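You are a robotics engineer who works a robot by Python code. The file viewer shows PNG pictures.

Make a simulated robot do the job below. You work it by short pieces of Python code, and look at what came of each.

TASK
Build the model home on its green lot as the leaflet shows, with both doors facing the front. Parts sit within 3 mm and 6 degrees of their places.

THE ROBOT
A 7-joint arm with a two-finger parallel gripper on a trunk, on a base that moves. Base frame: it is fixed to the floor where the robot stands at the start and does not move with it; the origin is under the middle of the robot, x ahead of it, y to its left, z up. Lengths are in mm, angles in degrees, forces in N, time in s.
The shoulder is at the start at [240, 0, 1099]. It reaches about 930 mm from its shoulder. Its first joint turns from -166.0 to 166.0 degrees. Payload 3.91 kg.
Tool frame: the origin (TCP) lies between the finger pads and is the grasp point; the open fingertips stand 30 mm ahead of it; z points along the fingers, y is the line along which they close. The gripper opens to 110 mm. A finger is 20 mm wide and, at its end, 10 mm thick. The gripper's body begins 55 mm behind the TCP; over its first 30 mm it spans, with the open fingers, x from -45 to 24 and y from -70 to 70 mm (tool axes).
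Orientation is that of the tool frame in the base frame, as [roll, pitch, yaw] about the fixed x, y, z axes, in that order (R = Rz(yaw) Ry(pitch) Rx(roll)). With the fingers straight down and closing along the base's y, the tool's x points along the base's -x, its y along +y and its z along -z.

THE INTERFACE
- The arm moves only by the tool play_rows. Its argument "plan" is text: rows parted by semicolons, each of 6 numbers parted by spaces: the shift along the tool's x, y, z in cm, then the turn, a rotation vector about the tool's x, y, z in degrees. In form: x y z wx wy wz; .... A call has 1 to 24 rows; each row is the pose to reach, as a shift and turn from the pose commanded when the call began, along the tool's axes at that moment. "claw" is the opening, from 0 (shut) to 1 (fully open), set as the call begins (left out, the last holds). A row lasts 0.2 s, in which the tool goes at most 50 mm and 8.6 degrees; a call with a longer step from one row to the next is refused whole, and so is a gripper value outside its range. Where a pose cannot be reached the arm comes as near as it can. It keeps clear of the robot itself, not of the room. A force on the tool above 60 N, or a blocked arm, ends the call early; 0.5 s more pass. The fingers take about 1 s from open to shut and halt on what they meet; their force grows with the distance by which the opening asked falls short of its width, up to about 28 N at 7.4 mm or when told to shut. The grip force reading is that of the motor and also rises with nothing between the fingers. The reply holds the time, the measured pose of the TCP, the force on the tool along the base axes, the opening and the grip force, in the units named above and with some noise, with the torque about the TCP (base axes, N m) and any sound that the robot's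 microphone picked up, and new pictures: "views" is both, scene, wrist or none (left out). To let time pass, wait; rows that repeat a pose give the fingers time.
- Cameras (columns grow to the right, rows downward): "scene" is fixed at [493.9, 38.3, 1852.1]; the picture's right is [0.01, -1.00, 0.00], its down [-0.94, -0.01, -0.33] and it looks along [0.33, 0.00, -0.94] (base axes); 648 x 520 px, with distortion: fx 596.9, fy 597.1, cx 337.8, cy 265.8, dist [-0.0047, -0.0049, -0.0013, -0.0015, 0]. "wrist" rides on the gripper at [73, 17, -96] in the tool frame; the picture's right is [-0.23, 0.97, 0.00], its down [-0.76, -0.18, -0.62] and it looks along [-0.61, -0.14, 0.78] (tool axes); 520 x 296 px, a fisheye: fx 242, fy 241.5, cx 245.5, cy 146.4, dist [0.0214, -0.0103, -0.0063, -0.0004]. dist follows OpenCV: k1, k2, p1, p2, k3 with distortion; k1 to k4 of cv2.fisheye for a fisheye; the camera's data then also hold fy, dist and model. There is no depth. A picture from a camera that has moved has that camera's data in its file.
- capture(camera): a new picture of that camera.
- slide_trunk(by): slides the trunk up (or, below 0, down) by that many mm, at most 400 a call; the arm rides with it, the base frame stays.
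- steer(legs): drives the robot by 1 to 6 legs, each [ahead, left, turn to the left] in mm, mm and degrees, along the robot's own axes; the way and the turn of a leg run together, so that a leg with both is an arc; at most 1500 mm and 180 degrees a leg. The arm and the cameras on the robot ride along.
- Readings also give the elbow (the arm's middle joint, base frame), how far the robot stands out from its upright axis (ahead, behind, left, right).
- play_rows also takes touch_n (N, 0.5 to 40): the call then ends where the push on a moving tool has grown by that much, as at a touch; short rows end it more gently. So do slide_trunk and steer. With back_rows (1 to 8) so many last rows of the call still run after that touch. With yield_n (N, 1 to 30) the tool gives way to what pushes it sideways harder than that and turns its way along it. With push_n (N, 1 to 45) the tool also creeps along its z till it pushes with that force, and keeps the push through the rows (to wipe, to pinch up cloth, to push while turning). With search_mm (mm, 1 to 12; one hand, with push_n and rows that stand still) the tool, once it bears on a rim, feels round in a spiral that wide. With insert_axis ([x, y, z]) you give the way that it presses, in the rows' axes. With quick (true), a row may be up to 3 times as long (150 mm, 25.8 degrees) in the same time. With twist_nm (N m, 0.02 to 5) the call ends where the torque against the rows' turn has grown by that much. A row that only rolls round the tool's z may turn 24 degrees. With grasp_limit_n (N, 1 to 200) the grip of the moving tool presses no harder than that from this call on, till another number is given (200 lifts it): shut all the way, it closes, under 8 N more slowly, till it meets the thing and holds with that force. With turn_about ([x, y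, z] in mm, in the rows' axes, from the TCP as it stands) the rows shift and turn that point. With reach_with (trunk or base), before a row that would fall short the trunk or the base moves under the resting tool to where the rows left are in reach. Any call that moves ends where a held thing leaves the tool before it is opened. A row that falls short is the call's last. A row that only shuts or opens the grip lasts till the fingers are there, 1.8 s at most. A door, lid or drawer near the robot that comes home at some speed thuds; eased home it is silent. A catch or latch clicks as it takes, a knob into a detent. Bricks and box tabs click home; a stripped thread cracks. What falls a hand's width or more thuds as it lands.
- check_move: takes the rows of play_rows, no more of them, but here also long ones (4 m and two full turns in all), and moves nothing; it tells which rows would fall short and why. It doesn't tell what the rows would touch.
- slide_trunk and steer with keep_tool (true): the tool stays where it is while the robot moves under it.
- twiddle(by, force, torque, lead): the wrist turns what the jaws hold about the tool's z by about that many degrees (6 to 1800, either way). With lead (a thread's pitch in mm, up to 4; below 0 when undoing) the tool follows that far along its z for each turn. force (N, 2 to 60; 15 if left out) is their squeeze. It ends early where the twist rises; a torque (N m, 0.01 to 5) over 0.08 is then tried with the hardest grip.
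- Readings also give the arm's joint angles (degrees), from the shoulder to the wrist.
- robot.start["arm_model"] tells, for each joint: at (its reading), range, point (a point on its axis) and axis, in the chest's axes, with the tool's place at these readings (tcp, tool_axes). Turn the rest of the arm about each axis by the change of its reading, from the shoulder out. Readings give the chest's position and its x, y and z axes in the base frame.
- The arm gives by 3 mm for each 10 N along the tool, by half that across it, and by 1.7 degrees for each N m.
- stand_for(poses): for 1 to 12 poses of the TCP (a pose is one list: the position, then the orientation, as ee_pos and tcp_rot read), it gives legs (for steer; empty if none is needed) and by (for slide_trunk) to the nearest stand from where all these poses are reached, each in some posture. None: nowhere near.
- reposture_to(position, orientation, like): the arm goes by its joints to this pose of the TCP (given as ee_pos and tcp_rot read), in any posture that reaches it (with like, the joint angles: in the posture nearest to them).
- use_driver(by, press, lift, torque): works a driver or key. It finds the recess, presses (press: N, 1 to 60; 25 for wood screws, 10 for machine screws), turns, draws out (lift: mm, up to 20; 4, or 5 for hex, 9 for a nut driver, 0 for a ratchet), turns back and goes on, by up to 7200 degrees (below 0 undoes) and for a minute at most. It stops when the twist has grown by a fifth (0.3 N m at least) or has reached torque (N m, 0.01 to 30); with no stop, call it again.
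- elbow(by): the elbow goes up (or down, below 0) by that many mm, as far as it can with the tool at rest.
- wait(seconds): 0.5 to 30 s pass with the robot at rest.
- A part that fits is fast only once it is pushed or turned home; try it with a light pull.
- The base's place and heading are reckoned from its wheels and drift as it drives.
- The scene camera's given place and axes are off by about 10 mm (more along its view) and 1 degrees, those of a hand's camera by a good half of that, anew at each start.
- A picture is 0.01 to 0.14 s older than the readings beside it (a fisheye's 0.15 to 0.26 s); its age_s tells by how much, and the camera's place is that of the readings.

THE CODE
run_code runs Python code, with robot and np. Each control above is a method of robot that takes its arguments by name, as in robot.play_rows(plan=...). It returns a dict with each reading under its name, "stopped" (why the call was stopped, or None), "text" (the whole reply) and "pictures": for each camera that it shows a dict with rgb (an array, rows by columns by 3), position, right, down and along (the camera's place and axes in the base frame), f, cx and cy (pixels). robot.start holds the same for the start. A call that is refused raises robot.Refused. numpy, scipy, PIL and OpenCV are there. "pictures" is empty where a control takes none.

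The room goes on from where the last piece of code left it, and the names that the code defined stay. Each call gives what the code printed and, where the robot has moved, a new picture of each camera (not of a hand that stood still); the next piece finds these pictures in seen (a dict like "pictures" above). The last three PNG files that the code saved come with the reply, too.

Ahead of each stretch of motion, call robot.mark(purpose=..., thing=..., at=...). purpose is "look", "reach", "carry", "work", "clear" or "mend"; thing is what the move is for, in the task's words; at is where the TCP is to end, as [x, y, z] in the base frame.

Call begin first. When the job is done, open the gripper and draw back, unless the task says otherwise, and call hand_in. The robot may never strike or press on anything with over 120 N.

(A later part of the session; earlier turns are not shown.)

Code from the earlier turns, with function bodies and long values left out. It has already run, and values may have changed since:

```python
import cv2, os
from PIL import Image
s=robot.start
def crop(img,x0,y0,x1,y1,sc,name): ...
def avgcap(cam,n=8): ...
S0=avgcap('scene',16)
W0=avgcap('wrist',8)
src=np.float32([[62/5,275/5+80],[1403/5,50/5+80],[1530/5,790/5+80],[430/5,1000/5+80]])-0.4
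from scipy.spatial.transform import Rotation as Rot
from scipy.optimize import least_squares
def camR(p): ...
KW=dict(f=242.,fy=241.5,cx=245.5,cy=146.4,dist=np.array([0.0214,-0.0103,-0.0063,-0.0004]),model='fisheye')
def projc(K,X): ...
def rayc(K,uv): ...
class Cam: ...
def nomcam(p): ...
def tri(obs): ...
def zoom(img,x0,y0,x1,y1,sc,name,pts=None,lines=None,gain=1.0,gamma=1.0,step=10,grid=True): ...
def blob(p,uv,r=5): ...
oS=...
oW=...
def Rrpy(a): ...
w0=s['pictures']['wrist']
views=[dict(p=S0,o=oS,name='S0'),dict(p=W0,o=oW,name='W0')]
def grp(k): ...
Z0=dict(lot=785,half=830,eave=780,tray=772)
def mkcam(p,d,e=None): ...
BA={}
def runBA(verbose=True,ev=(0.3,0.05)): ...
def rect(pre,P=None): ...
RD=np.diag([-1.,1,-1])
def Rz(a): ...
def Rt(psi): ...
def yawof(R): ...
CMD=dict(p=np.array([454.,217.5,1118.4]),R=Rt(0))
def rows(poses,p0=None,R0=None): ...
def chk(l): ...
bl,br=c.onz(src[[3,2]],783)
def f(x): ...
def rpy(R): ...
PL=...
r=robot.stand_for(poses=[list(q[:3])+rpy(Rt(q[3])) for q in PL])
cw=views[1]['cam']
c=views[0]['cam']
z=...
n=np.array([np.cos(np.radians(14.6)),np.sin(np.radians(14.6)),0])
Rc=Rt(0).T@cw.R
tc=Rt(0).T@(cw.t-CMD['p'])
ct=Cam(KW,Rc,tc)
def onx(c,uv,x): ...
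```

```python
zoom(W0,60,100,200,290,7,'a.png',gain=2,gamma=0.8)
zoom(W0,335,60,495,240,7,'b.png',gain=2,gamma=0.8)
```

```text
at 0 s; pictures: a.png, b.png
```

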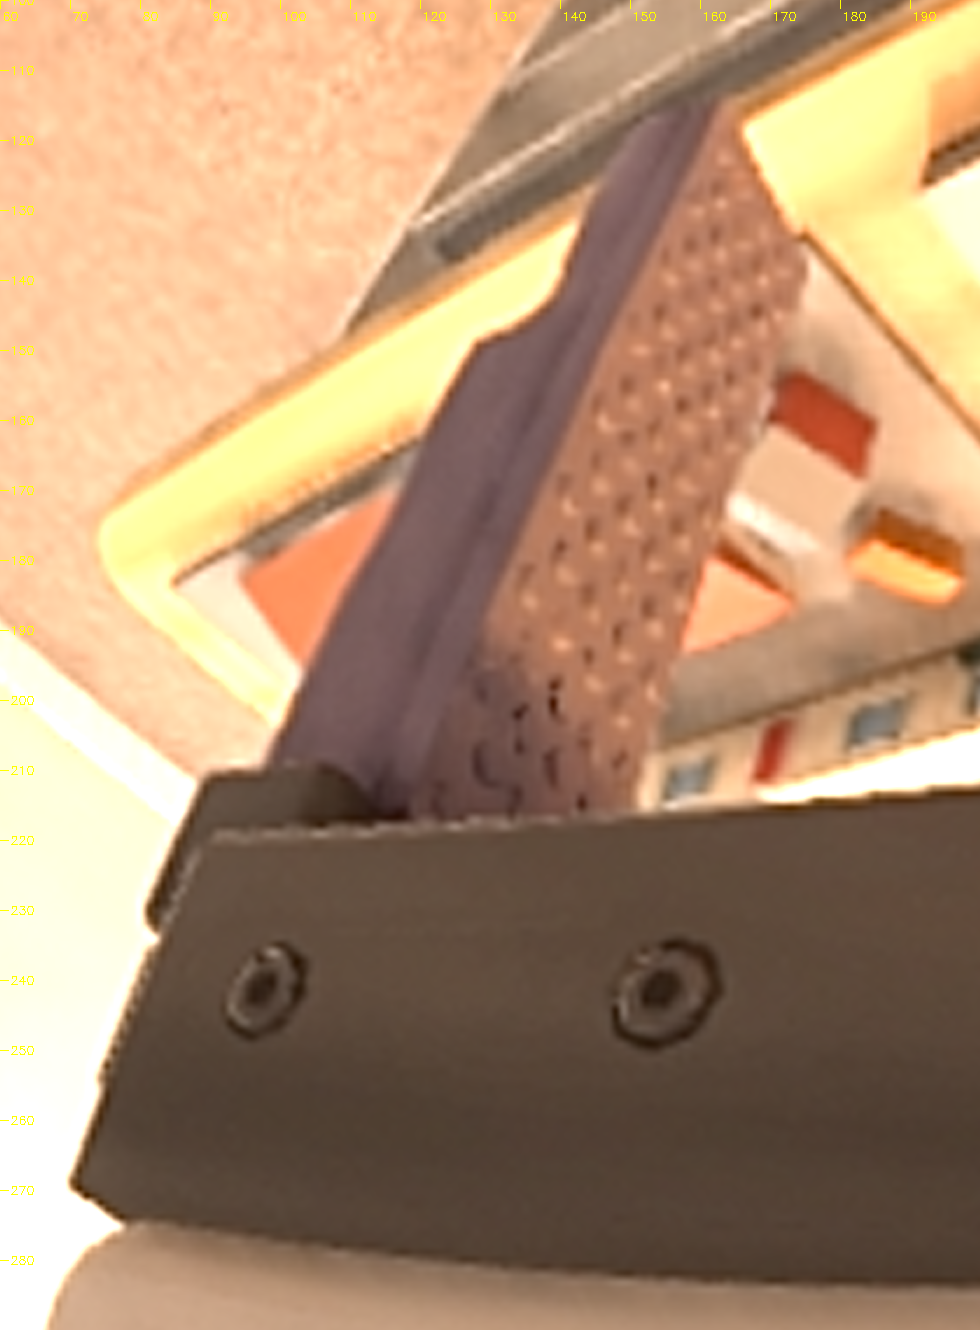

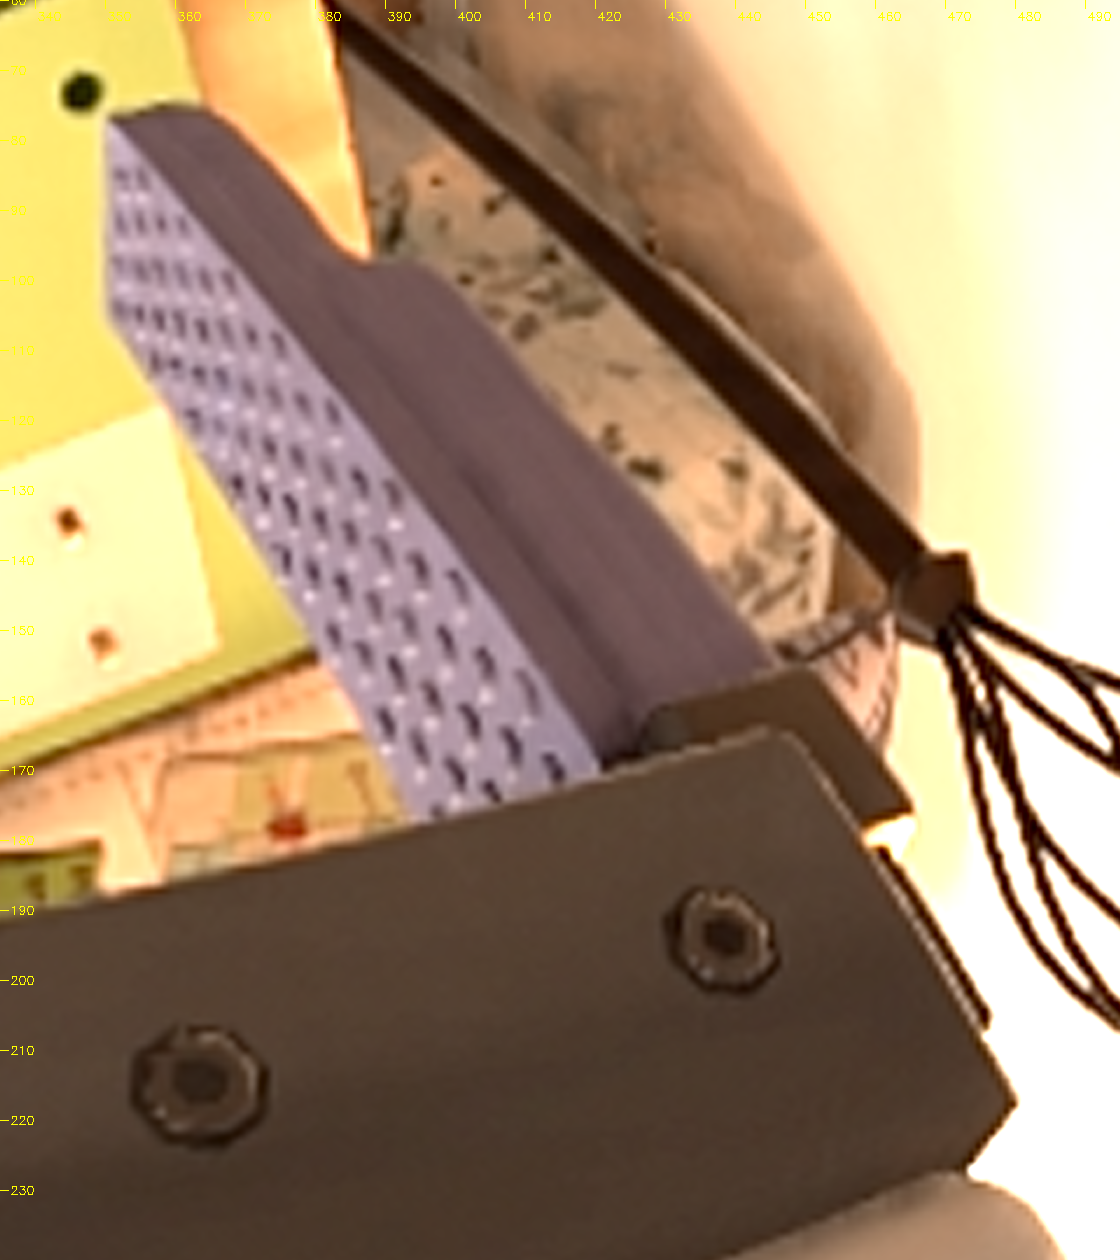

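```python
Rn=Rt(0).T@camR(w0); tn=np.array([73,17,-96.])
def camtool(d): return Cam(KW,Rn@Rot.from_rotvec(np.radians(d[3:])).as_matrix(),tn+Rn@d[:3])
g0=np.array([24,28,45,-68,56,-60,-79, 10,30,0, 0,-20,-40,-20,-50,-50,-20,-55,-35.])
def gres(d,g):
    c=camtool(d);xs,y1,y2,zs,yr,z1,z2,hw,zt,gap=g[:10];zz=g[10:];Y=54.95+gap
    X=[(hw,-Y,zt),(-hw,-Y,zt),(hw,Y,zt),(-hw,Y,zt),(xs,-y2,zs),(xs,-y1,zs),(xs,y1,zs),(xs,y2,zs),(xs,-yr,z1),(xs,yr,z1),(xs,-yr,z2),(xs,yr,z2),
       (hw,-Y,zz[0]),(hw,-Y,zz[1]),(hw,-Y,zz[2]),(-hw,-Y,zz[3]),(-hw,-Y,zz[4]),(hw,Y,zz[5]),(hw,Y,zz[6]),(-hw,Y,zz[7]),(-hw,Y,zz[8])]
    U=[(163.3,114),(175.6,138),(350,76.5),(350,105.7),(97.8,241.3),(155,241.7),(363.6,215),(438,194.3),(89,218.8),(448,163),(69.8,269.3),(480,217.6),
       (150.5,140),(129,187),(118.5,216),(163.8,172),(151,215),(421,170.5),(389,124),(394.5,177.5),(378,148)]
    sg=np.array([.6]*4+[.35]*4+[.7]*4+[.8]*3+[.5]*6)
    return np.r_[((c.proj(X)-U)/sg[:,None]).ravel(),(xs-24)/0.5,(hw-10)/0.3,(zt-30)/0.5,gap/0.2]
sol=least_squares(lambda x:np.r_[gres(x[:6],x[6:]),x[:6]/np.array([6,6,6,.6,.6,.6])],np.r_[np.zeros(6),g0])
print(sol.x,np.sqrt(np.diag(np.linalg.inv(sol.jac.T@sol.jac)))[:6]);print(sol.fun);print(camtool(sol.x[:6]).t)
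g0=sol.x[6:]
```

```text
[ -7.04  -0.39   8.3   -1.05   0.12   0.07  23.68  24.59  44.84 -62.6   53.29 -54.33 -72.66   9.58  29.95   0.08   4.42 -27.91 -42.84  -0.23 -28.73 -43.56
 -16.74 -29.29  -9.99] [0.21 0.65 0.72 0.23 0.1  0.08]
[ 0.34 -0.43 -0.01  0.5   0.53 -0.14  0.37 -0.6   0.06  0.36  0.12 -0.25  0.07 -0.14  0.08  0.08 -0.66  0.36 -1.75  0.61 -1.04 -0.3   0.43 -0.28  0.26  0.12
  1.18  0.48  0.26  0.1   0.44  0.15 -0.49 -0.14  0.75 -0.48  0.39 -0.3  -0.58  0.31 -0.93  0.55 -0.64 -1.4  -0.09  0.38 -1.17 -0.06  1.38 -1.75  0.2   0.12]
[ 69.86   9.03 -89.27]
at 0 s; pictures: none, as the robot has not moved
```

```python
from scipy.sparse import lil_matrix
for v in views: v['st']=0
def runBA(verbose=True,ev=(0.3,0.05)):
    keys=sorted({k for v in views for k in v['o']}); gs=sorted({grp(k) for k in keys})
    P=BA.get('P',{}); Z=dict(Z0);Z.update(BA.get('Z',{}))
    for k in keys:
        if k not in P:
            v=[v for v in views if k in v['o']][-1]; P[k]=getcam(v['p']).onz(v['o'][k],Z.get(grp(k),800))[0]
    nv=len(views); ns=max(v['st'] for v in views); ng=len(g0)
    gi=np.array([gs.index(grp(k)) for k in keys]); ki={k:i for i,k in enumerate(keys)}
    x0=np.r_[BA['ds'],BA['dw'],g0,np.zeros(3*ns),np.zeros(6*nv),[Z.get(g,800) for g in gs],np.concatenate([P[k][:2] for k in keys])]
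    pre=[(np.array([ki[k] for k in v['o']]),np.array(list(v['o'].values()),float),np.array([0.15 if (k[0]=='h' or '_h' in k) else 0.45 for k in v['o']])*v.get('sg',1),nomcam(v['p'])) for v in views]
    def un(x):
        o=12+ng;st=np.r_[x[o:o+3*ns],0,0,0].reshape(-1,3);o+=3*ns
        e=x[o:o+6*nv].reshape(-1,6);o+=6*nv;Zs=x[o:o+len(gs)];xy=x[o+len(gs):].reshape(-1,2)
        return x[:6],x[6:12],e,Zs,np.c_[xy,Zs[gi]],st
    def res(x,show=False):
        ds,dw,e,Zs,Ps,st=un(x); r=[ds/np.array([8,8,14,.8,.8,.8]),dw/np.array([6,6,8,.6,.6,.6]),gres(dw,x[12:12+ng])*0.7,(st/[10,10,1]).ravel()]
        r.append((Zs-800)/200)
        Rs=Rot.from_rotvec(np.radians(np.r_[e[:,3:],[ds[3:],dw[3:]]])).as_matrix()
        for i,v in enumerate(views):
            w=v['p']['model']=='fisheye';idx,U,sg,c0=pre[i];d=dw if w else ds
            r.append(e[i]/np.repeat(v.get('ev',ev if w else (0.2,0.02)),3))
            R=Rs[i]@c0.R@Rs[-1 if w else -2];t=c0.t+c0.R@d[:3]+e[i,:3]
            if v['st']<ns: q=st[v['st']];Q=Rz(q[2]);R=Q@R;t=Q@t+[q[0],q[1],0]
            c=Cam(c0.K,R,t);v['cam']=c
            d=c.proj(Ps[idx])-U
            r.append((d/sg[:,None]).ravel())
            if show: print(v['name'],'rms',np.sqrt((d**2).mean()).round(2),'e',e[i],{k:d[j].round(1).tolist() for j,k in enumerate(v['o']) if np.abs(d[j]/sg[j]).max()>2.2})
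        for q in RECTS:
            if all(q+a in ki for a in('FL','FR','BL','BR')):
                a,b,c_,d=[Ps[ki[q+a]][:2] for a in('FL','FR','BR','BL')]
                r.append((a+c_-b-d)/0.3); r.append([(np.linalg.norm(a-c_)-np.linalg.norm(b-d))/0.2])
        return np.concatenate(r)
    sol=least_squares(res,x0,loss='soft_l1',f_scale=2.0,x_scale='jac',max_nfev=40)
    ds,dw,e,Zs,Ps,st=un(sol.x);BA.update(ds=ds,dw=dw,Z=dict(zip(gs,Zs)),P=dict(zip(keys,Ps)),st=st);res(sol.x,verbose)
    C=np.linalg.inv(sol.jac.T@sol.jac);sd=np.sqrt(np.diag(C));sds=un(sd);BA['sd']=dict(zip(keys,sds[4]))
    if verbose: print('ds',ds,sd[:6]);print('dw',dw,sd[6:12],'grip rms',np.sqrt((gres(dw,sol.x[12:12+ng])**2).mean()).round(2),'st',st[:-1]);print(' '.join('%s %.1f(%.1f)'%(g,Zs[i],sds[3][i]) for i,g in enumerate(gs)))
RECTS=list('cprfo')
def getcam(p): return mkcam(p,BA['dw'] if p['model']=='fisheye' else BA['ds'])
BA['dw']=sol.x[:6]
runBA()
for q in 'cprfo': rect(q)
AM=s['arm_model']
def fk(q):
    T=np.eye(4);pts=[];axs=[]
    for i in range(7):
        a=np.array(AM['axis'][i]);a=a/np.linalg.norm(a);p=np.array(AM['point'][i])
        pts.append(T[:3,:3]@p+T[:3,3]);axs.append(T[:3,:3]@a)
        R=Rot.from_rotvec(a*np.radians(q[i]-AM['at'][i])).as_matrix();M=np.eye(4);M[:3,:3]=R;M[:3,3]=p-R@p;T=T@M
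    return T[:3,:3]@AM['tcp']+T[:3,3],T[:3,:3]@np.array(AM['tool_axes']).T,np.array(pts),np.array(axs)
lim=np.array(AM['range'])
def ik(q,p,R):
    q=np.array(q,float)
    for it in range(30):
        P,Q,pts,axs=fk(q);e=np.r_[(p-P)/300,Rot.from_matrix(R@Q.T).as_rotvec()]
        if np.abs(e).max()<3e-4: break
        J=np.r_[np.cross(axs,P-pts).T/300,axs.T]
        for k in range(2):
            dq=np.degrees(J.T@np.linalg.solve(J@J.T+1e-3*np.eye(6),e));bad=(q+dq<lim[:,0])|(q+dq>lim[:,1])
            if not bad.any(): break
            J[:,bad]=0
        q=np.clip(q+dq,lim[:,0],lim[:,1])
    return q,np.abs(e).max()*300
def simpath(stand,L,q=None,dz=0):
    q=np.array(AM['at']) if q is None else q;B=Rz(stand[2]);ch=np.r_[stand[:2],0]+B@[140,0,1099+dz]
    P,Q,_,_=fk(q);cur=np.r_[ch+B@P,yawof(B@Q)]
    for t in L:
        t=np.array(t,float);m=0
        for a in np.linspace(0,1,12)[1:]:
            w=cur+(t-cur)*a;q,e=ik(q,B.T@(w[:3]-ch),B.T@Rt(w[3]));m=max(m,e)
        cur=t;print(t,q.round(0),round(m,1),'elbow',(ch+B@fk(q)[2][3]).round(0))
simpath((215,-190,14.6),[(966,-70,980,108),(966,-70,850,108),(966,-70,1000,108),(795,327,950,-75),(795,327,870,-75),(888,-60,850,-76),(774,-188,860,-75),(745,-10,820,-40),(700,-25,840,30),(700,-25,960,30),(860,175,860,15),(1095,-245,950,-75),(1095,-245,860,-75),(720,135,870,-75),(1061,-77,890,-75),(578,387,1050,-75),(578,387,880,-75),(625,203,860,-75)])
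```

```text
S0 rms 0.12 e [ 0. -0. -0.  0.  0.  0.] {}
W0 rms 0.29 e [-0.    0.01  0.    0.01  0.   -0.  ] {'oBL': [1.4, 0.1]}
ds [ 7.43 -1.39 10.25 -0.1  -0.15 -0.44] [ 5.86  6.47 11.48  0.33  0.28  0.15]
dw [-7.04  0.44  7.95 -0.7   0.11  0.02] [0.29 0.69 1.01 0.19 0.14 0.1 ] grip rms 0.64 st []
eave 789.9(8.4) half 833.9(7.6) lot 798.8(8.0) tray 779.5(8.6)
c ctr [721.96 260.03 798.76] size 361.7 271.2 ang 14.86 14.86
p ctr [772.92 310.91 798.76] size 221.5 112.7 ang 14.94 14.94
r ctr [973.02 -77.96 833.91] size 220.7 56.7 ang 18.58 18.58
f ctr [894.1  -68.4  833.91] size 221.4 56.2 ang 14.26 14.26
o ctr [ 781.45 -196.58  789.93] size 233.5 125.8 ang 15.21 15.2
[966. -70. 980. 108.] [ -40.  118.  103.   97. -117.  -75. -144.] 0.0 elbow [ 663.  112. 1261.]
[966. -70. 850. 108.] [ -36.  108.  114.   98. -106.  -65. -148.] 0.0 elbow [ 692.  117. 1199.]
[ 966.  -70. 1000.  108.] [ -40.  119.  101.   96. -119.  -77. -143.] 0.0 elbow [ 659.  109. 1270.]
[795. 327. 950. -75.] [-81.  97.  90.  85. -97. -91.  85.] 0.0 elbow [ 447.  229. 1146.]
[795. 327. 870. -75.] [-81.  92.  95.  86. -92. -85.  85.] 0.1 elbow [ 447.  232. 1106.]
[888. -60. 850. -76.] [-51.  90.  97. 115. -87. -84.  27.] 0.0 elbow [ 625.  185. 1094.]
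[ 774. -188.  860.  -75.] [-43.  90.  96. 136. -85. -86.  -4.] 0.0 elbow [ 668.  157. 1094.]
[745. -10. 820. -40.] [-75.  89. 104. 137. -79. -81.  -8.] 0.0 elbow [ 482.  230. 1087.]
[700. -25. 840.  30.] [-81.  85. 100. 146. -79. -88. -80.] 0.1 elbow [ 445.  230. 1063.]
[700. -25. 960.  30.] [ -81.   93.   77.  145. -103.  -95.  -81.] 0.0 elbow [ 448.  231. 1123.]
[860. 175. 860.  15.] [-72.  85.  91. 101. -85. -90. -29.] 0.0 elbow [ 502.  227. 1069.]
[1095. -245.  950.  -75.] [ -5.  93.  86.  59. -91. -95.  35.] 0.0 elbow [ 797.  -42. 1123.]
[1095. -245.  860.  -75.] [ -5.  87.  90.  60. -87. -88.  35.] 0.1 elbow [ 797.  -40. 1078.]
[720. 135. 870. -75.] [-93.  88.  93. 128. -87. -88.  55.] 0.1 elbow [ 370.  224. 1087.]
[1061.  -77.  890.  -75.] [-28.  89.  89.  74. -89. -90.  43.] 0.0 elbow [ 738.   86. 1094.]
[ 578.  387. 1050.  -75.] [-106.   96.   73.   91.  -97. -107.  103.] 0.1 elbow [ 292.  194. 1148.]
[578. 387. 880. -75.] [-109.   83.   86.   96.  -84.  -95.  103.] 0.0 elbow [ 277.  187. 1059.]
[625. 203. 860. -75.] [-112.   79.   91.  128.  -81.  -96.   74.] 0.0 elbow [ 266.  176. 1032.]
at 0 s; pictures: none, as the robot has not moved
```

```python
th=14.6;D=np.array([215,-200,0.]);v=Rz(-th/2)@D/np.sinc(th/360)
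robot.mark(purpose='reach',thing='rear half of the model home',at=(D+Rz(th)@CMD['p']).round(0).tolist())
r=robot.steer(legs=[[float(v[0]),float(v[1]),th]]);print(r['text'])
LAST=r
S1=avgcap('scene',8);W1=avgcap('wrist',8)
for p in (S1,W1): print(p['position'],camR(p).round(4).tolist())
print(Rrpy(r['tcp_rot']).T@(W1['position']-r['ee_pos']))
```

```text
t: 2.5
ee_pos: [593.6, 130.5, 1118.5]
tcp_rot: [-180.0, 0.1, -165.1]
ft_force: [0.7, 0.9, 0.3]
wrist_torque: [-0.01, -0.01, 0.01]
gripper_width: 109.9
finger_force: 0.1
joint angles: [-109.0, 98.1, 53.4, 128.0, -120.8, -112.2, -27.9]
elbow: [267.5, 174.9, 1170.5]
trunk travel left (down, up): [-614.0, 68.0]
robot x, y, heading: [209.9, -193.3, 15.0]
stands out: [503.0, 340.0, 417.0, 340.0]
chest position: [345.5, -161.2, 1100.0]
chest axes: [[0.9662, 0.2578, 0.0004], [-0.2578, 0.9662, -0.0004], [-0.0005, 0.0003, 1.0]]
[ 493.9   38.3 1852.1] [[0.0118, -0.9428, 0.3332], [-0.9999, -0.0111, 0.0039], [0.0, -0.3332, -0.9428]]
[ 519.4  129.2 1214.1] [[-0.0325, 0.7813, 0.6234], [0.9995, 0.0259, 0.0197], [-0.0007, 0.6237, -0.7817]]
[ 71.87  17.82 -95.73]
at 2 s; pictures: scene, wrist
```

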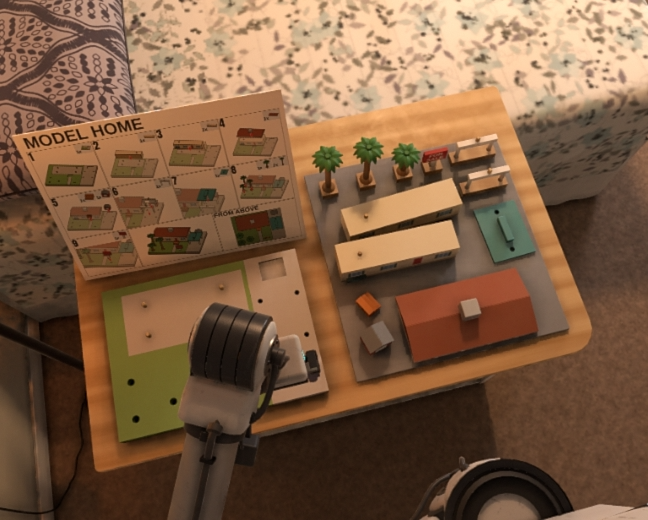

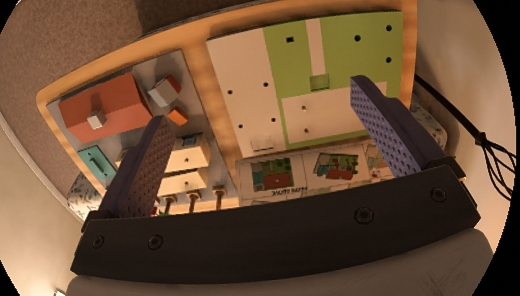

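```python
def seg(c,A,B,n=12): return c.proj(np.linspace(A,B,n))
def rectlines(c,pre):
    P=BA['P'];q=[P[pre+a] for a in('FL','FR','BR','BL')];return [seg(c,q[i],q[(i+1)%4]) for i in range(4)]
def overlay(p,c,name,box=(0,0,520,296),sc=3,rects=None,keys=None,extra=[],**kw):
    L=[l for q in (RECTS if rects is None else rects) for l in rectlines(c,q)]+extra
    ks=[k for k in BA['P'] if k[0]=='h' or '_h' in k] if keys is None else keys
    kw.setdefault('gain',1.3);kw.setdefault('gamma',0.8);kw.setdefault('step',20)
    zoom(p,*box,sc,name,pts=c.proj([BA['P'][k] for k in ks]) if ks else None,lines=L,**kw)
overlay(W1,getcam(W1),'a.png')
zoom(W1,30,40,250,230,7,'b.png',gain=1.3,gamma=0.8)
zoom(W1,195,0,420,200,7,'c.png',gain=1.3,gamma=0.8)
```

```text
at 2 s; pictures: a.png, b.png, c.png
```

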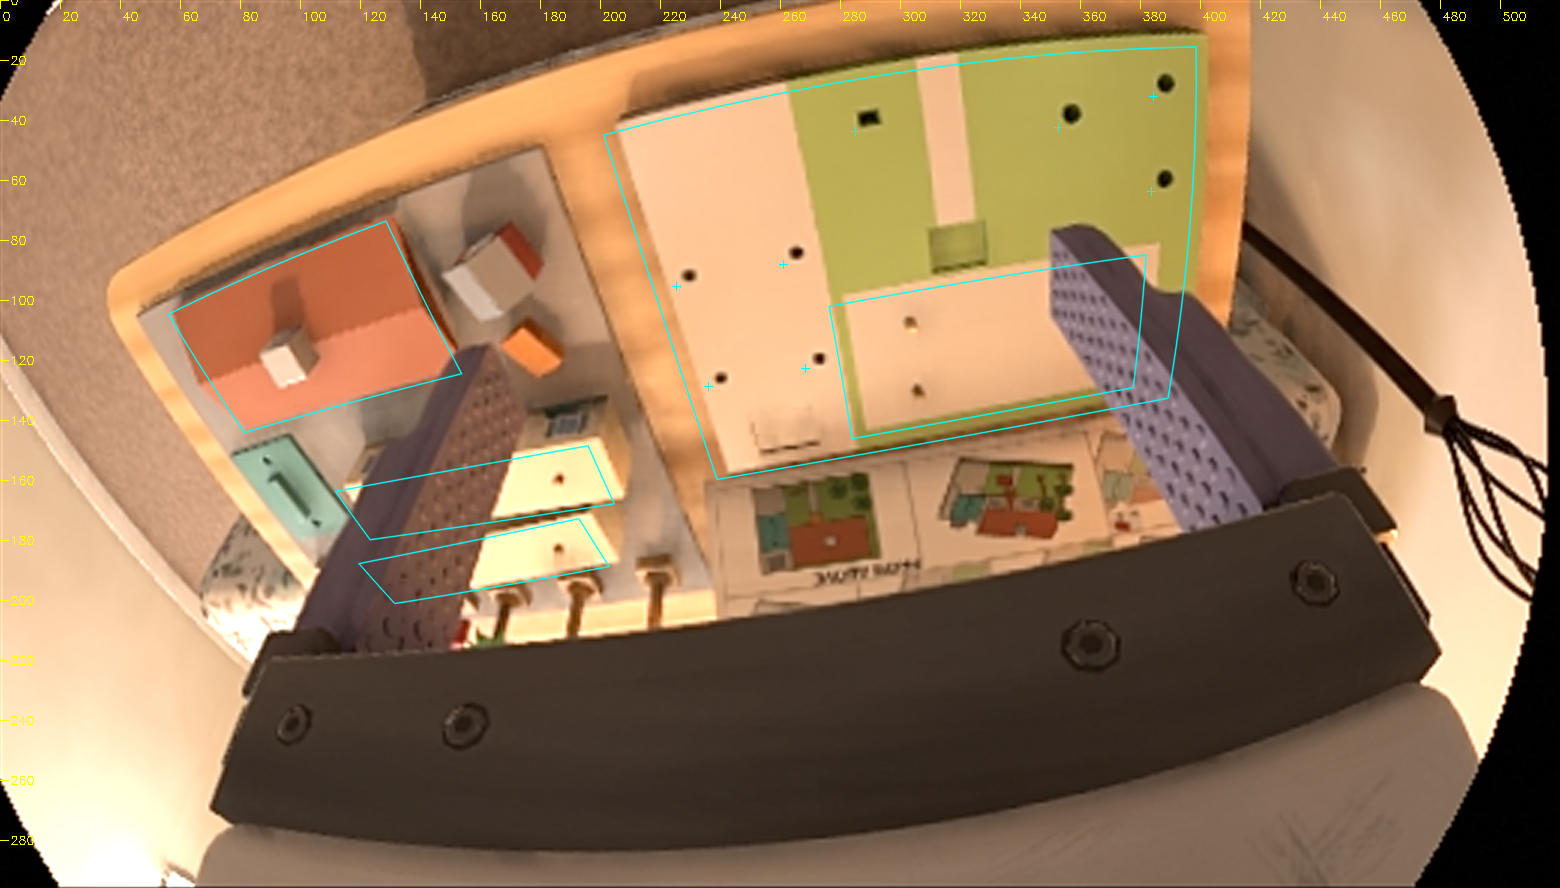

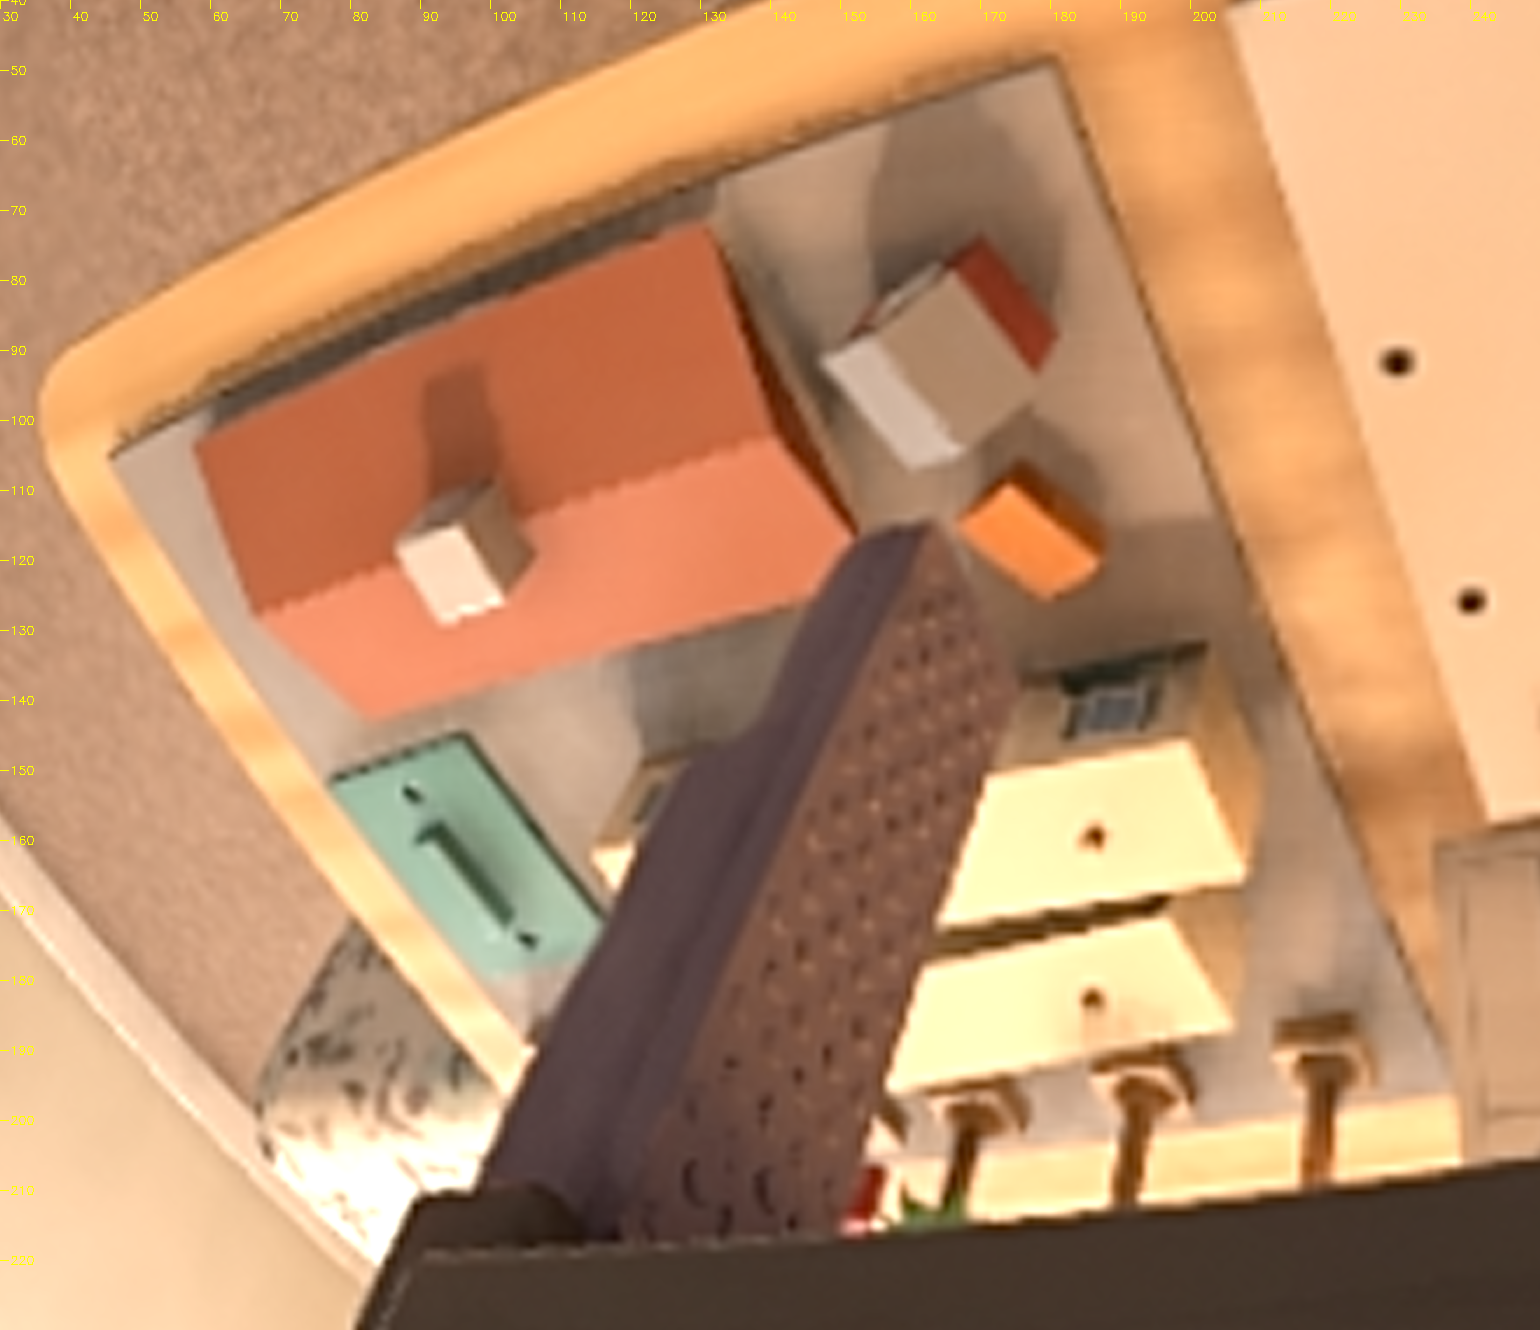

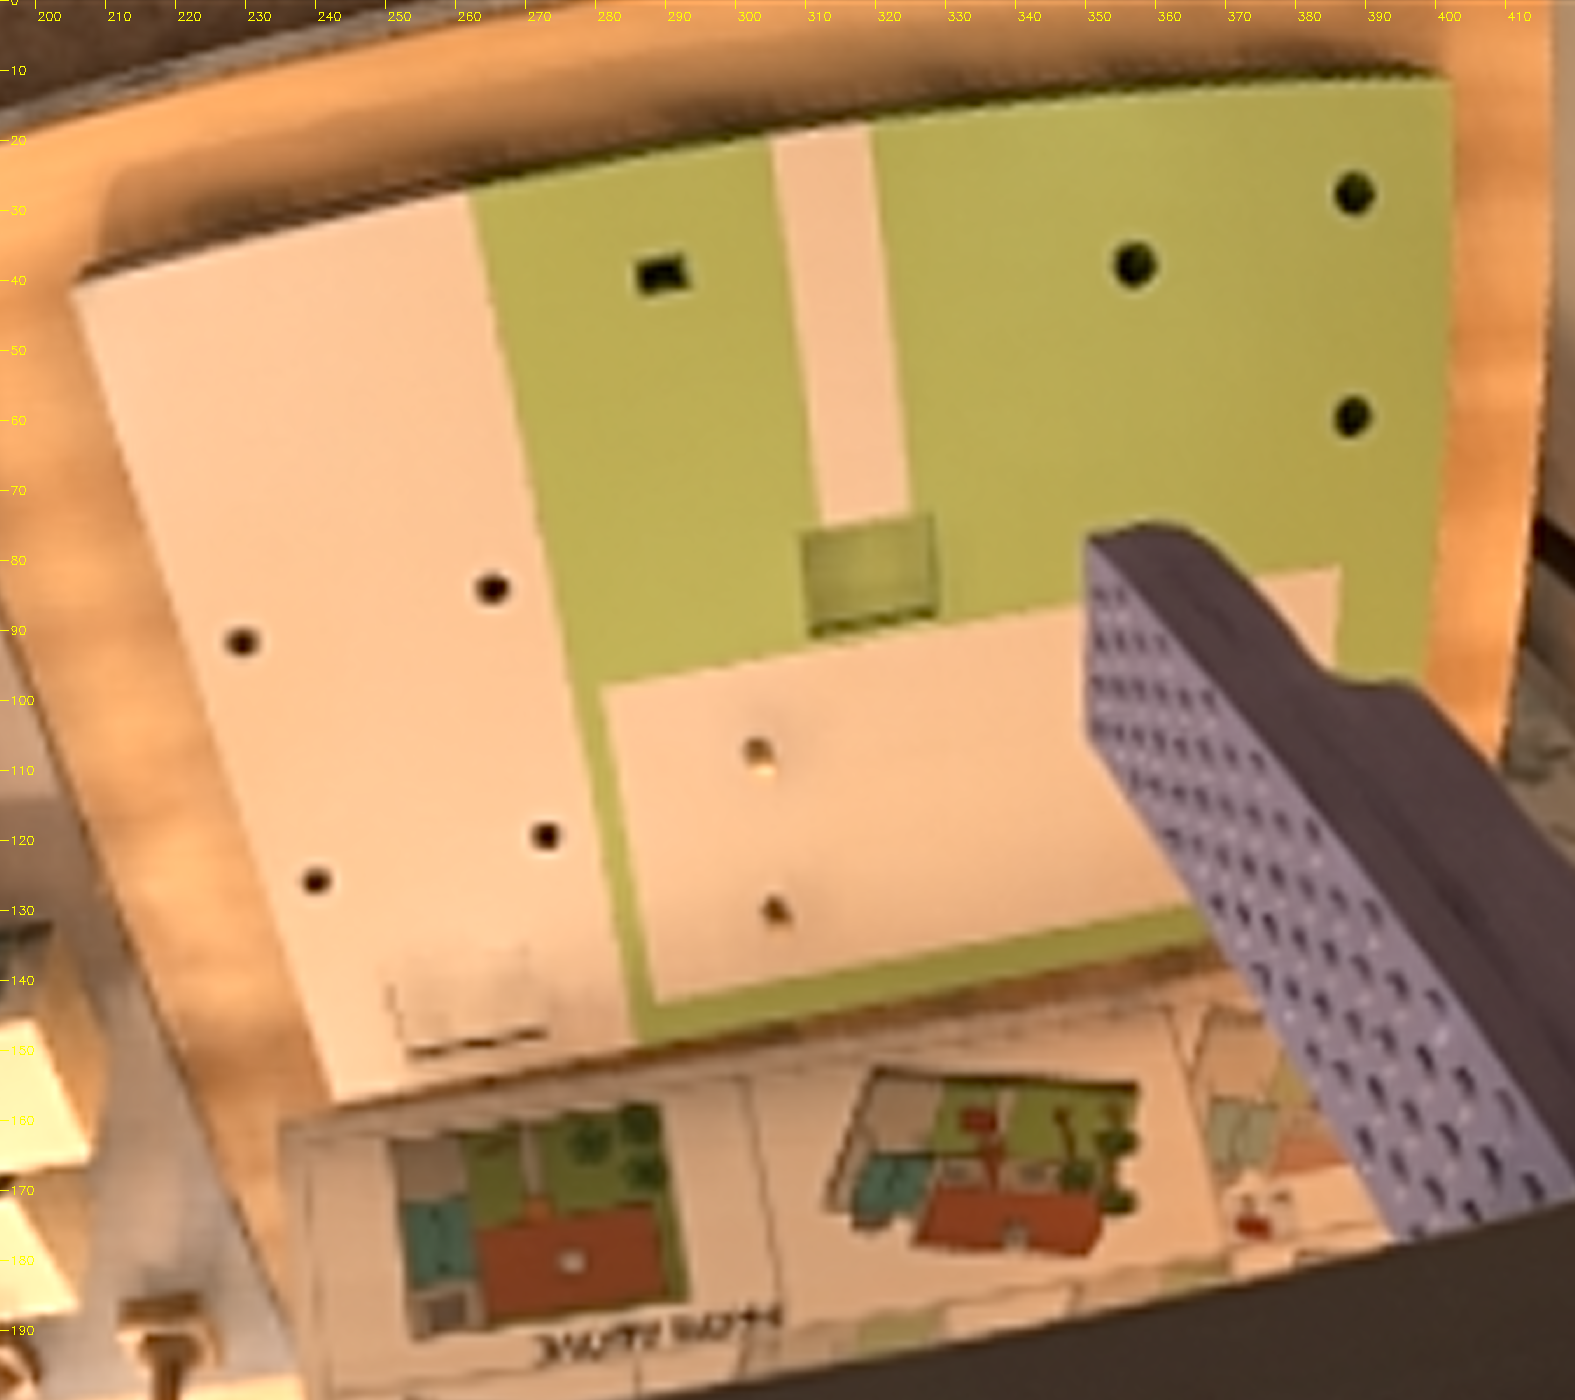

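```python
from scipy.ndimage import map_coordinates
def grp(k):
    if '_' in k: return k.split('_')[0]
    if k[0] in 'hcpwd': return 'lot'
    return {'r':'half','f':'half','o':'eave','t':'tray'}[k[0]]
Z0.update(cube=850,ridge=815,teal=785)
o={k:blob(W1,v,5 if k[1] in 'PS' else 4) for k,v in dict(hP1=(388.2,59.4),hP2=(388.5,27.6),hP3=(357.1,37.8),hS=(289.6,39.2),hC1=(273,119.4),hC2=(240.1,125.9),hC3=(265.4,84.1),hC4=(229.6,91.7)).items()}
o.update(dict(cFL=(402.3,11.2),cFR=(205,41.3),cBR=(242.7,157.6),pFL=(386.5,80.7),pFR=(280.6,98.1),pBR=(288.9,143.2),wFL=(319.2,17.5),wFR=(305.3,19.6),dF=(261.7,27),dB=(286.2,149.2),
 fFL=(199.7,145.6),fBL=(207.8,165.5),fFR=(114.2,161),rFL=(196.8,170.6),rBL=(206.5,187),oFL=(130.8,71.3),oFR=(57.5,103.3),oBR=(82.6,143),tFL=(180,48.7),tFR=(45.5,105.5),
 ridge_L=(140,102),ridge_R=(66.3,128),cube_FL=(95,113.8),cube_FR=(86.3,117.5),cube_BR=(93.3,129.3),cube_BL=(102.3,126)))
oS.update(ridge_L=(406,326),ridge_R=(529.3,295.3),cube_FL=(464.9,316.7),cube_FR=(480.8,312.8),cube_BR=(475.6,297.2),cube_BL=(459.9,301))
RECTS.append('cube_')
views.append(dict(p=W1,o=o,name='W1',st=1))
def gripmask(w,d=None):
    c=camtool(BA['dw']);m=np.zeros((296,520),np.uint8)
    cv2.fillPoly(m,[np.int32([(60,296),(68,268),(88,217),(160,213),(250,203),(350,186),(448,161),(483,217),(500,260),(520,296)])],1)
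    for sg in(-1,1):
        for (x,t,z0,z1) in((10,10.5,0,30.5),(10,15,-50,2),(14,16,-60,-42)):
            X=np.array([(a,sg*(w/2+b),z) for a in(-x,x) for b in(0,t) for z in np.linspace(z0,z1,5)])
            cv2.fillConvexPoly(m,cv2.convexHull(c.proj(X).round().astype(np.int32)),1)
    yy,xx=np.mgrid[:296,:520];m[np.hypot(xx-245.5,yy-146.4)>262]=1
    return cv2.dilate(m,np.ones((7,7),np.uint8))
def edgepts(p,c,A,B,w=110,rng=2.0,thr=5,lo=0.04,hi=0.96,sp=2.5,occ=None):
    img=p.get('f32',p['rgb']).astype(np.float32);A=np.array(A,float);B=np.array(B,float)
    L=np.linalg.norm(np.diff(seg(c,A,B),axis=0),axis=1).sum();n=int(max(3,min(60,L/sp)));m=min(0.3,2/L)
    ts=np.linspace(max(lo,m),min(hi,1-m),n);X=A+ts[:,None]*(B-A);U=c.proj(X);T=c.proj(X+(B-A)*1e-3)-U;T/=np.linalg.norm(T,axis=1)[:,None];N=T[:,::-1]*[1,-1]
    mask=gripmask(p.get('w',w)) if p['model']=='fisheye' else np.zeros(img.shape[:2],np.uint8)
    if occ is not None: mask=mask|occ
    ss=np.arange(-rng-2.5,rng+2.51,0.125);out=[]
    for u,t,nn in zip(U,T,N):
        if not(3<u[0]<img.shape[1]-4 and 3<u[1]<img.shape[0]-4) or mask[int(round(u[1])),int(round(u[0]))]: continue
        Q=u+ss[:,None,None]*nn+np.array([-1,-.5,0,.5,1])[None,:,None]*t
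        pr=cv2.remap(img,Q[...,0].astype(np.float32),Q[...,1].astype(np.float32),cv2.INTER_CUBIC).mean(1)
        g=np.linalg.norm(pr[8:]-pr[:-8],axis=1);sm=ss[4:-4];ok=np.abs(sm)<=rng
        j=np.argmax(g*ok*(1-0.25*(sm/rng)**2))
        while 0<j<len(g)-1 and max(g[j-1],g[j+1])>g[j]: j+=1 if g[j+1]>g[j-1] else -1
        if g[j]<thr or abs(sm[j])>rng: continue
        a=j;b=j
        while a>0 and g[a-1]>0.5*g[j] and g[a-1]<=g[a]: a-=1
        while b<len(g)-1 and g[b+1]>0.5*g[j] and g[b+1]<=g[b]: b+=1
        ww=g[a:b+1]-0.5*g[j];out.append(u+nn*(ww*sm[a:b+1]).sum()/ww.sum())
    return np.array(out).reshape(-1,2)
def edgeres(c,A,B,rays):
    n=np.cross(A-c.t,B-c.t)@c.R;n/=np.linalg.norm(n);return rays@n*c.K['f']
def runBA(verbose=True,ev=(0.5,0.06),last=99):
    keys=sorted({k for v in views for k in v['o']}|{k for v in views for e in v.get('e',{}) for k in e}); gs=sorted({grp(k) for k in keys})
    P=BA.get('P',{}); Z=dict(Z0);Z.update(BA.get('Z',{}))
    for k in keys:
        if k not in P:
            v=[v for v in views if k in v['o']][-1]; P[k]=v.get('cam',getcam(v['p'])).onz(v['o'][k],Z.get(grp(k),800))[0]
    nv=len(views); ns=max(v['st'] for v in views); ng=len(g0)
    gi=np.array([gs.index(grp(k)) for k in keys]); ki={k:i for i,k in enumerate(keys)}
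    st0=np.zeros((ns,3));k_=min(ns,len(BA['st']));st0[:k_]=BA['st'][:k_]
    x0=np.r_[BA['ds'],BA['dw'],BA.get('g',g0),st0.ravel(),np.concatenate([v.get('eps',np.zeros(6)) for v in views]),[Z.get(g,800) for g in gs],np.concatenate([P[k][:2] for k in keys])]
    pre=[(np.array([ki[k] for k in v['o']],int),np.array(list(v['o'].values()),float).reshape(-1,2),np.array([0.15 if (k[0]=='h' or '_h' in k) else 0.5 for k in v['o']])*v.get('sg',1),nomcam(v['p'])) for v in views]
    pe=[]
    for v,q in zip(views,pre):
        E=[(k,u) for k,u in v.get('e',{}).items() if len(u)>1]
        pe.append(None if not E else (np.array([ki[k[0]] for k,u in E]),np.array([ki[k[1]] for k,u in E]),np.concatenate([[j]*len(u) for j,(k,u) in enumerate(E)]),np.concatenate([rayc(q[3].K,u) for k,u in E]),np.concatenate([[max(0.3,0.15*np.sqrt(len(u)))]*len(u) for k,u in E]),[k for k,u in E]))
    def un(x):
        o=12+ng;st=np.r_[x[o:o+3*ns],0,0,0].reshape(-1,3);o+=3*ns
        e=x[o:o+6*nv].reshape(-1,6);o+=6*nv;Zs=x[o:o+len(gs)];xy=x[o+len(gs):].reshape(-1,2)
        return x[:6],x[6:12],e,Zs,np.c_[xy,Zs[gi]],st
    RI=np.array([[ki[q+a] for a in('FL','FR','BR','BL')] for q in RECTS if all(q+a in ki for a in('FL','FR','BL','BR'))])
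    def res(x,show=False):
        ds,dw,e,Zs,Ps,st=un(x); r=[ds/np.array([8,8,14,.8,.8,.8]),dw/np.array([6,6,8,.6,.6,.6]),gres(dw,x[12:12+ng])*0.7,(st/[6,6,0.5]).ravel()]
        r.append((Zs-800)/200)
        Rs=Rot.from_rotvec(np.radians(np.r_[e[:,3:],[ds[3:],dw[3:]]])).as_matrix()
        for i,v in enumerate(views):
            w=v['p']['model']=='fisheye';idx,U,sg,c0=pre[i];d=dw if w else ds
            r.append(e[i]/np.repeat(v.get('ev',ev if w else (0.02,0.002)),3))
            R=Rs[i]@c0.R@Rs[-1 if w else -2];t=c0.t+c0.R@d[:3]+e[i,:3]
            if v['st']<ns: q=st[v['st']];Q=Rz(q[2]);R=Q@R;t=Q@t+[q[0],q[1],0]
            c=Cam(c0.K,R,t);v['cam']=c;v['eps']=e[i].copy()
            d=c.proj(Ps[idx])-U
            r.append((d/sg[:,None]).ravel());bad={}
            if pe[i] is not None:
                a,b,j,ry,se,nm=pe[i];n=np.cross(Ps[a]-t,Ps[b]-t)@R;n/=np.linalg.norm(n,axis=1)[:,None];de=(n[j]*ry).sum(1)*c.K['f']
                r.append(np.sign(de)*np.sqrt(2*0.16*(np.sqrt(1+de**2/0.16)-1))/se)
                if show: bad={'-'.join(k):(round(float(de[j==m].mean()),1),round(float(de[j==m].std()),1)) for m,k in enumerate(nm) if np.sqrt((de[j==m]**2).mean())>0.4}
            if show and i>=nv-last: print(v['name'],'e',e[i],{k:d[j].round(1).tolist() for j,k in enumerate(v['o']) if np.abs(d[j]/sg[j]).max()>2.2},bad)
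        a,b,c_,d=[Ps[RI[:,j],:2] for j in range(4)]
        r.append(((a+c_-b-d)/0.1).ravel()); r.append((np.linalg.norm(a-c_,axis=1)-np.linalg.norm(b-d,axis=1))/0.1)
        return np.concatenate(r)
    sol=least_squares(res,x0,loss='soft_l1',f_scale=2.0,x_scale='jac',max_nfev=15,ftol=1e-5)
    ds,dw,e,Zs,Ps,st=un(sol.x);BA.update(ds=ds,dw=dw,g=sol.x[12:12+ng],Z=dict(zip(gs,Zs)),P=dict(zip(keys,Ps)),st=st);res(sol.x,verbose)
    C=np.linalg.pinv(sol.jac.T@sol.jac,rcond=1e-14);sd=np.sqrt(np.diag(C));sds=un(sd);BA['sd']=dict(zip(keys,sds[4]))
    if verbose: print('ds',ds,sd[:6]);print('dw',dw,sd[6:12],'grip rms',np.sqrt((gres(dw,sol.x[12:12+ng])**2).mean()).round(2),'st',st[:-1]);print(' '.join('%s %.1f(%.1f)'%(g,Zs[i],sds[3][i]) for i,g in enumerate(gs)))
SIDES=dict(F=('FL','FR'),R=('FR','BR'),B=('BR','BL'),L=('BL','FL'))
def addedges(v,spec,c=None,**kw):
    c=c or v['cam'];P=BA['P'];E=v.setdefault('e',{})
    for q,ss in spec.items():
        for a in ss:
            k=(q+SIDES[a][0],q+SIDES[a][1]) if a in SIDES else a
            E[k]=edgepts(v['p'],c,P[k[0]],P[k[1]],**kw)
def showv(v,name,box=(0,0,520,296),sc=3,**kw):
    kw.setdefault('gain',1.3);kw.setdefault('gamma',0.8);kw.setdefault('step',20)
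    im=zoom(v['p'],*box,sc,None,pts=list(v['o'].values()) or None,**kw)
    for u in v.get('e',{}).values():
        for q in u: cv2.circle(im,(int(round((q[0]-box[0])*sc)),int(round((q[1]-box[1])*sc))),1,(0,0,255),-1)
    Image.fromarray(im).save(name)
import time;t=time.time()
runBA(False)
addedges(views[0],dict(c='FRBL',p='FRBL',r='FRBL',f='FRBL',o='FB',cube_='FRBL',x=[('dF','dB')]))
addedges(views[1],dict(c='FR',p='FRBL',x=[('dF','dB')]),rng=1.5)
addedges(views[2],dict(c='FRBL',p='FRBL',r='FBL',f='FBL',o='FB',cube_='FRBL',x=[('dF','dB')]),rng=1.5)
runBA();print(time.time()-t)
for q in RECTS: rect(q)
print(BA['sd']['rFL'])
showv(views[2],'a.png')
```

```text
S0 e [ 0. -0.  0. -0. -0.  0.] {'cube_FL': [0.1, 1.7], 'cube_FR': [0.1, 1.2]} {'pFL-pFR': (0.2, 0.7), 'cube_FL-cube_FR': (1.8, 0.5), 'cube_FR-cube_BR': (-7.3, 0.7), 'cube_BR-cube_BL': (-1.2, 1.4), 'cube_BL-cube_FL': (6.4, 0.2)}
W0 e [-0.01  0.08 -0.04  0.01  0.01 -0.01] {'oBL': [1.1, 0.5]} {}
W1 e [ 0.11 -0.19  0.05 -0.02  0.   -0.04] {} {'pFL-pFR': (0.3, 0.6), 'cube_FL-cube_FR': (-0.5, 0.1)}
ds [ 7.6  -1.12  5.83 -0.05  0.05 -0.2 ] [4.59 5.64 9.55 0.25 0.21 0.15]
dw [-6.39  0.34  8.   -0.7  -0.2   0.15] [0.32 0.6  1.01 0.12 0.13 0.1 ] grip rms 0.79 st [[-6.75  2.93  0.45]]
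cube 832.9(6.3) eave 789.8(7.1) half 831.0(6.3) lot 796.3(6.8) ridge 808.7(7.0) tray 778.0(7.3)
0.9890358448028564
c ctr [714.93 266.4  796.34] size 364.1 272.8 ang 15.1 15.1
p ctr [765.89 317.89 796.34] size 222.7 113.5 ang 15.12 15.12
r ctr [969.16 -72.81 831.01] size 222.2 56.8 ang 18.79 18.79
f ctr [889.43 -63.51 831.01] size 222.4 56.8 ang 14.29 14.29
o ctr [ 775.53 -192.62  789.82] size 234.8 126.6 ang 15.32 15.32
cube_ ctr [ 774.14 -190.62  832.92] size 29.7 31.3 ang 16.92 17.59
[6.53 2.1  6.3 ]
at 2 s; pictures: a.png
```

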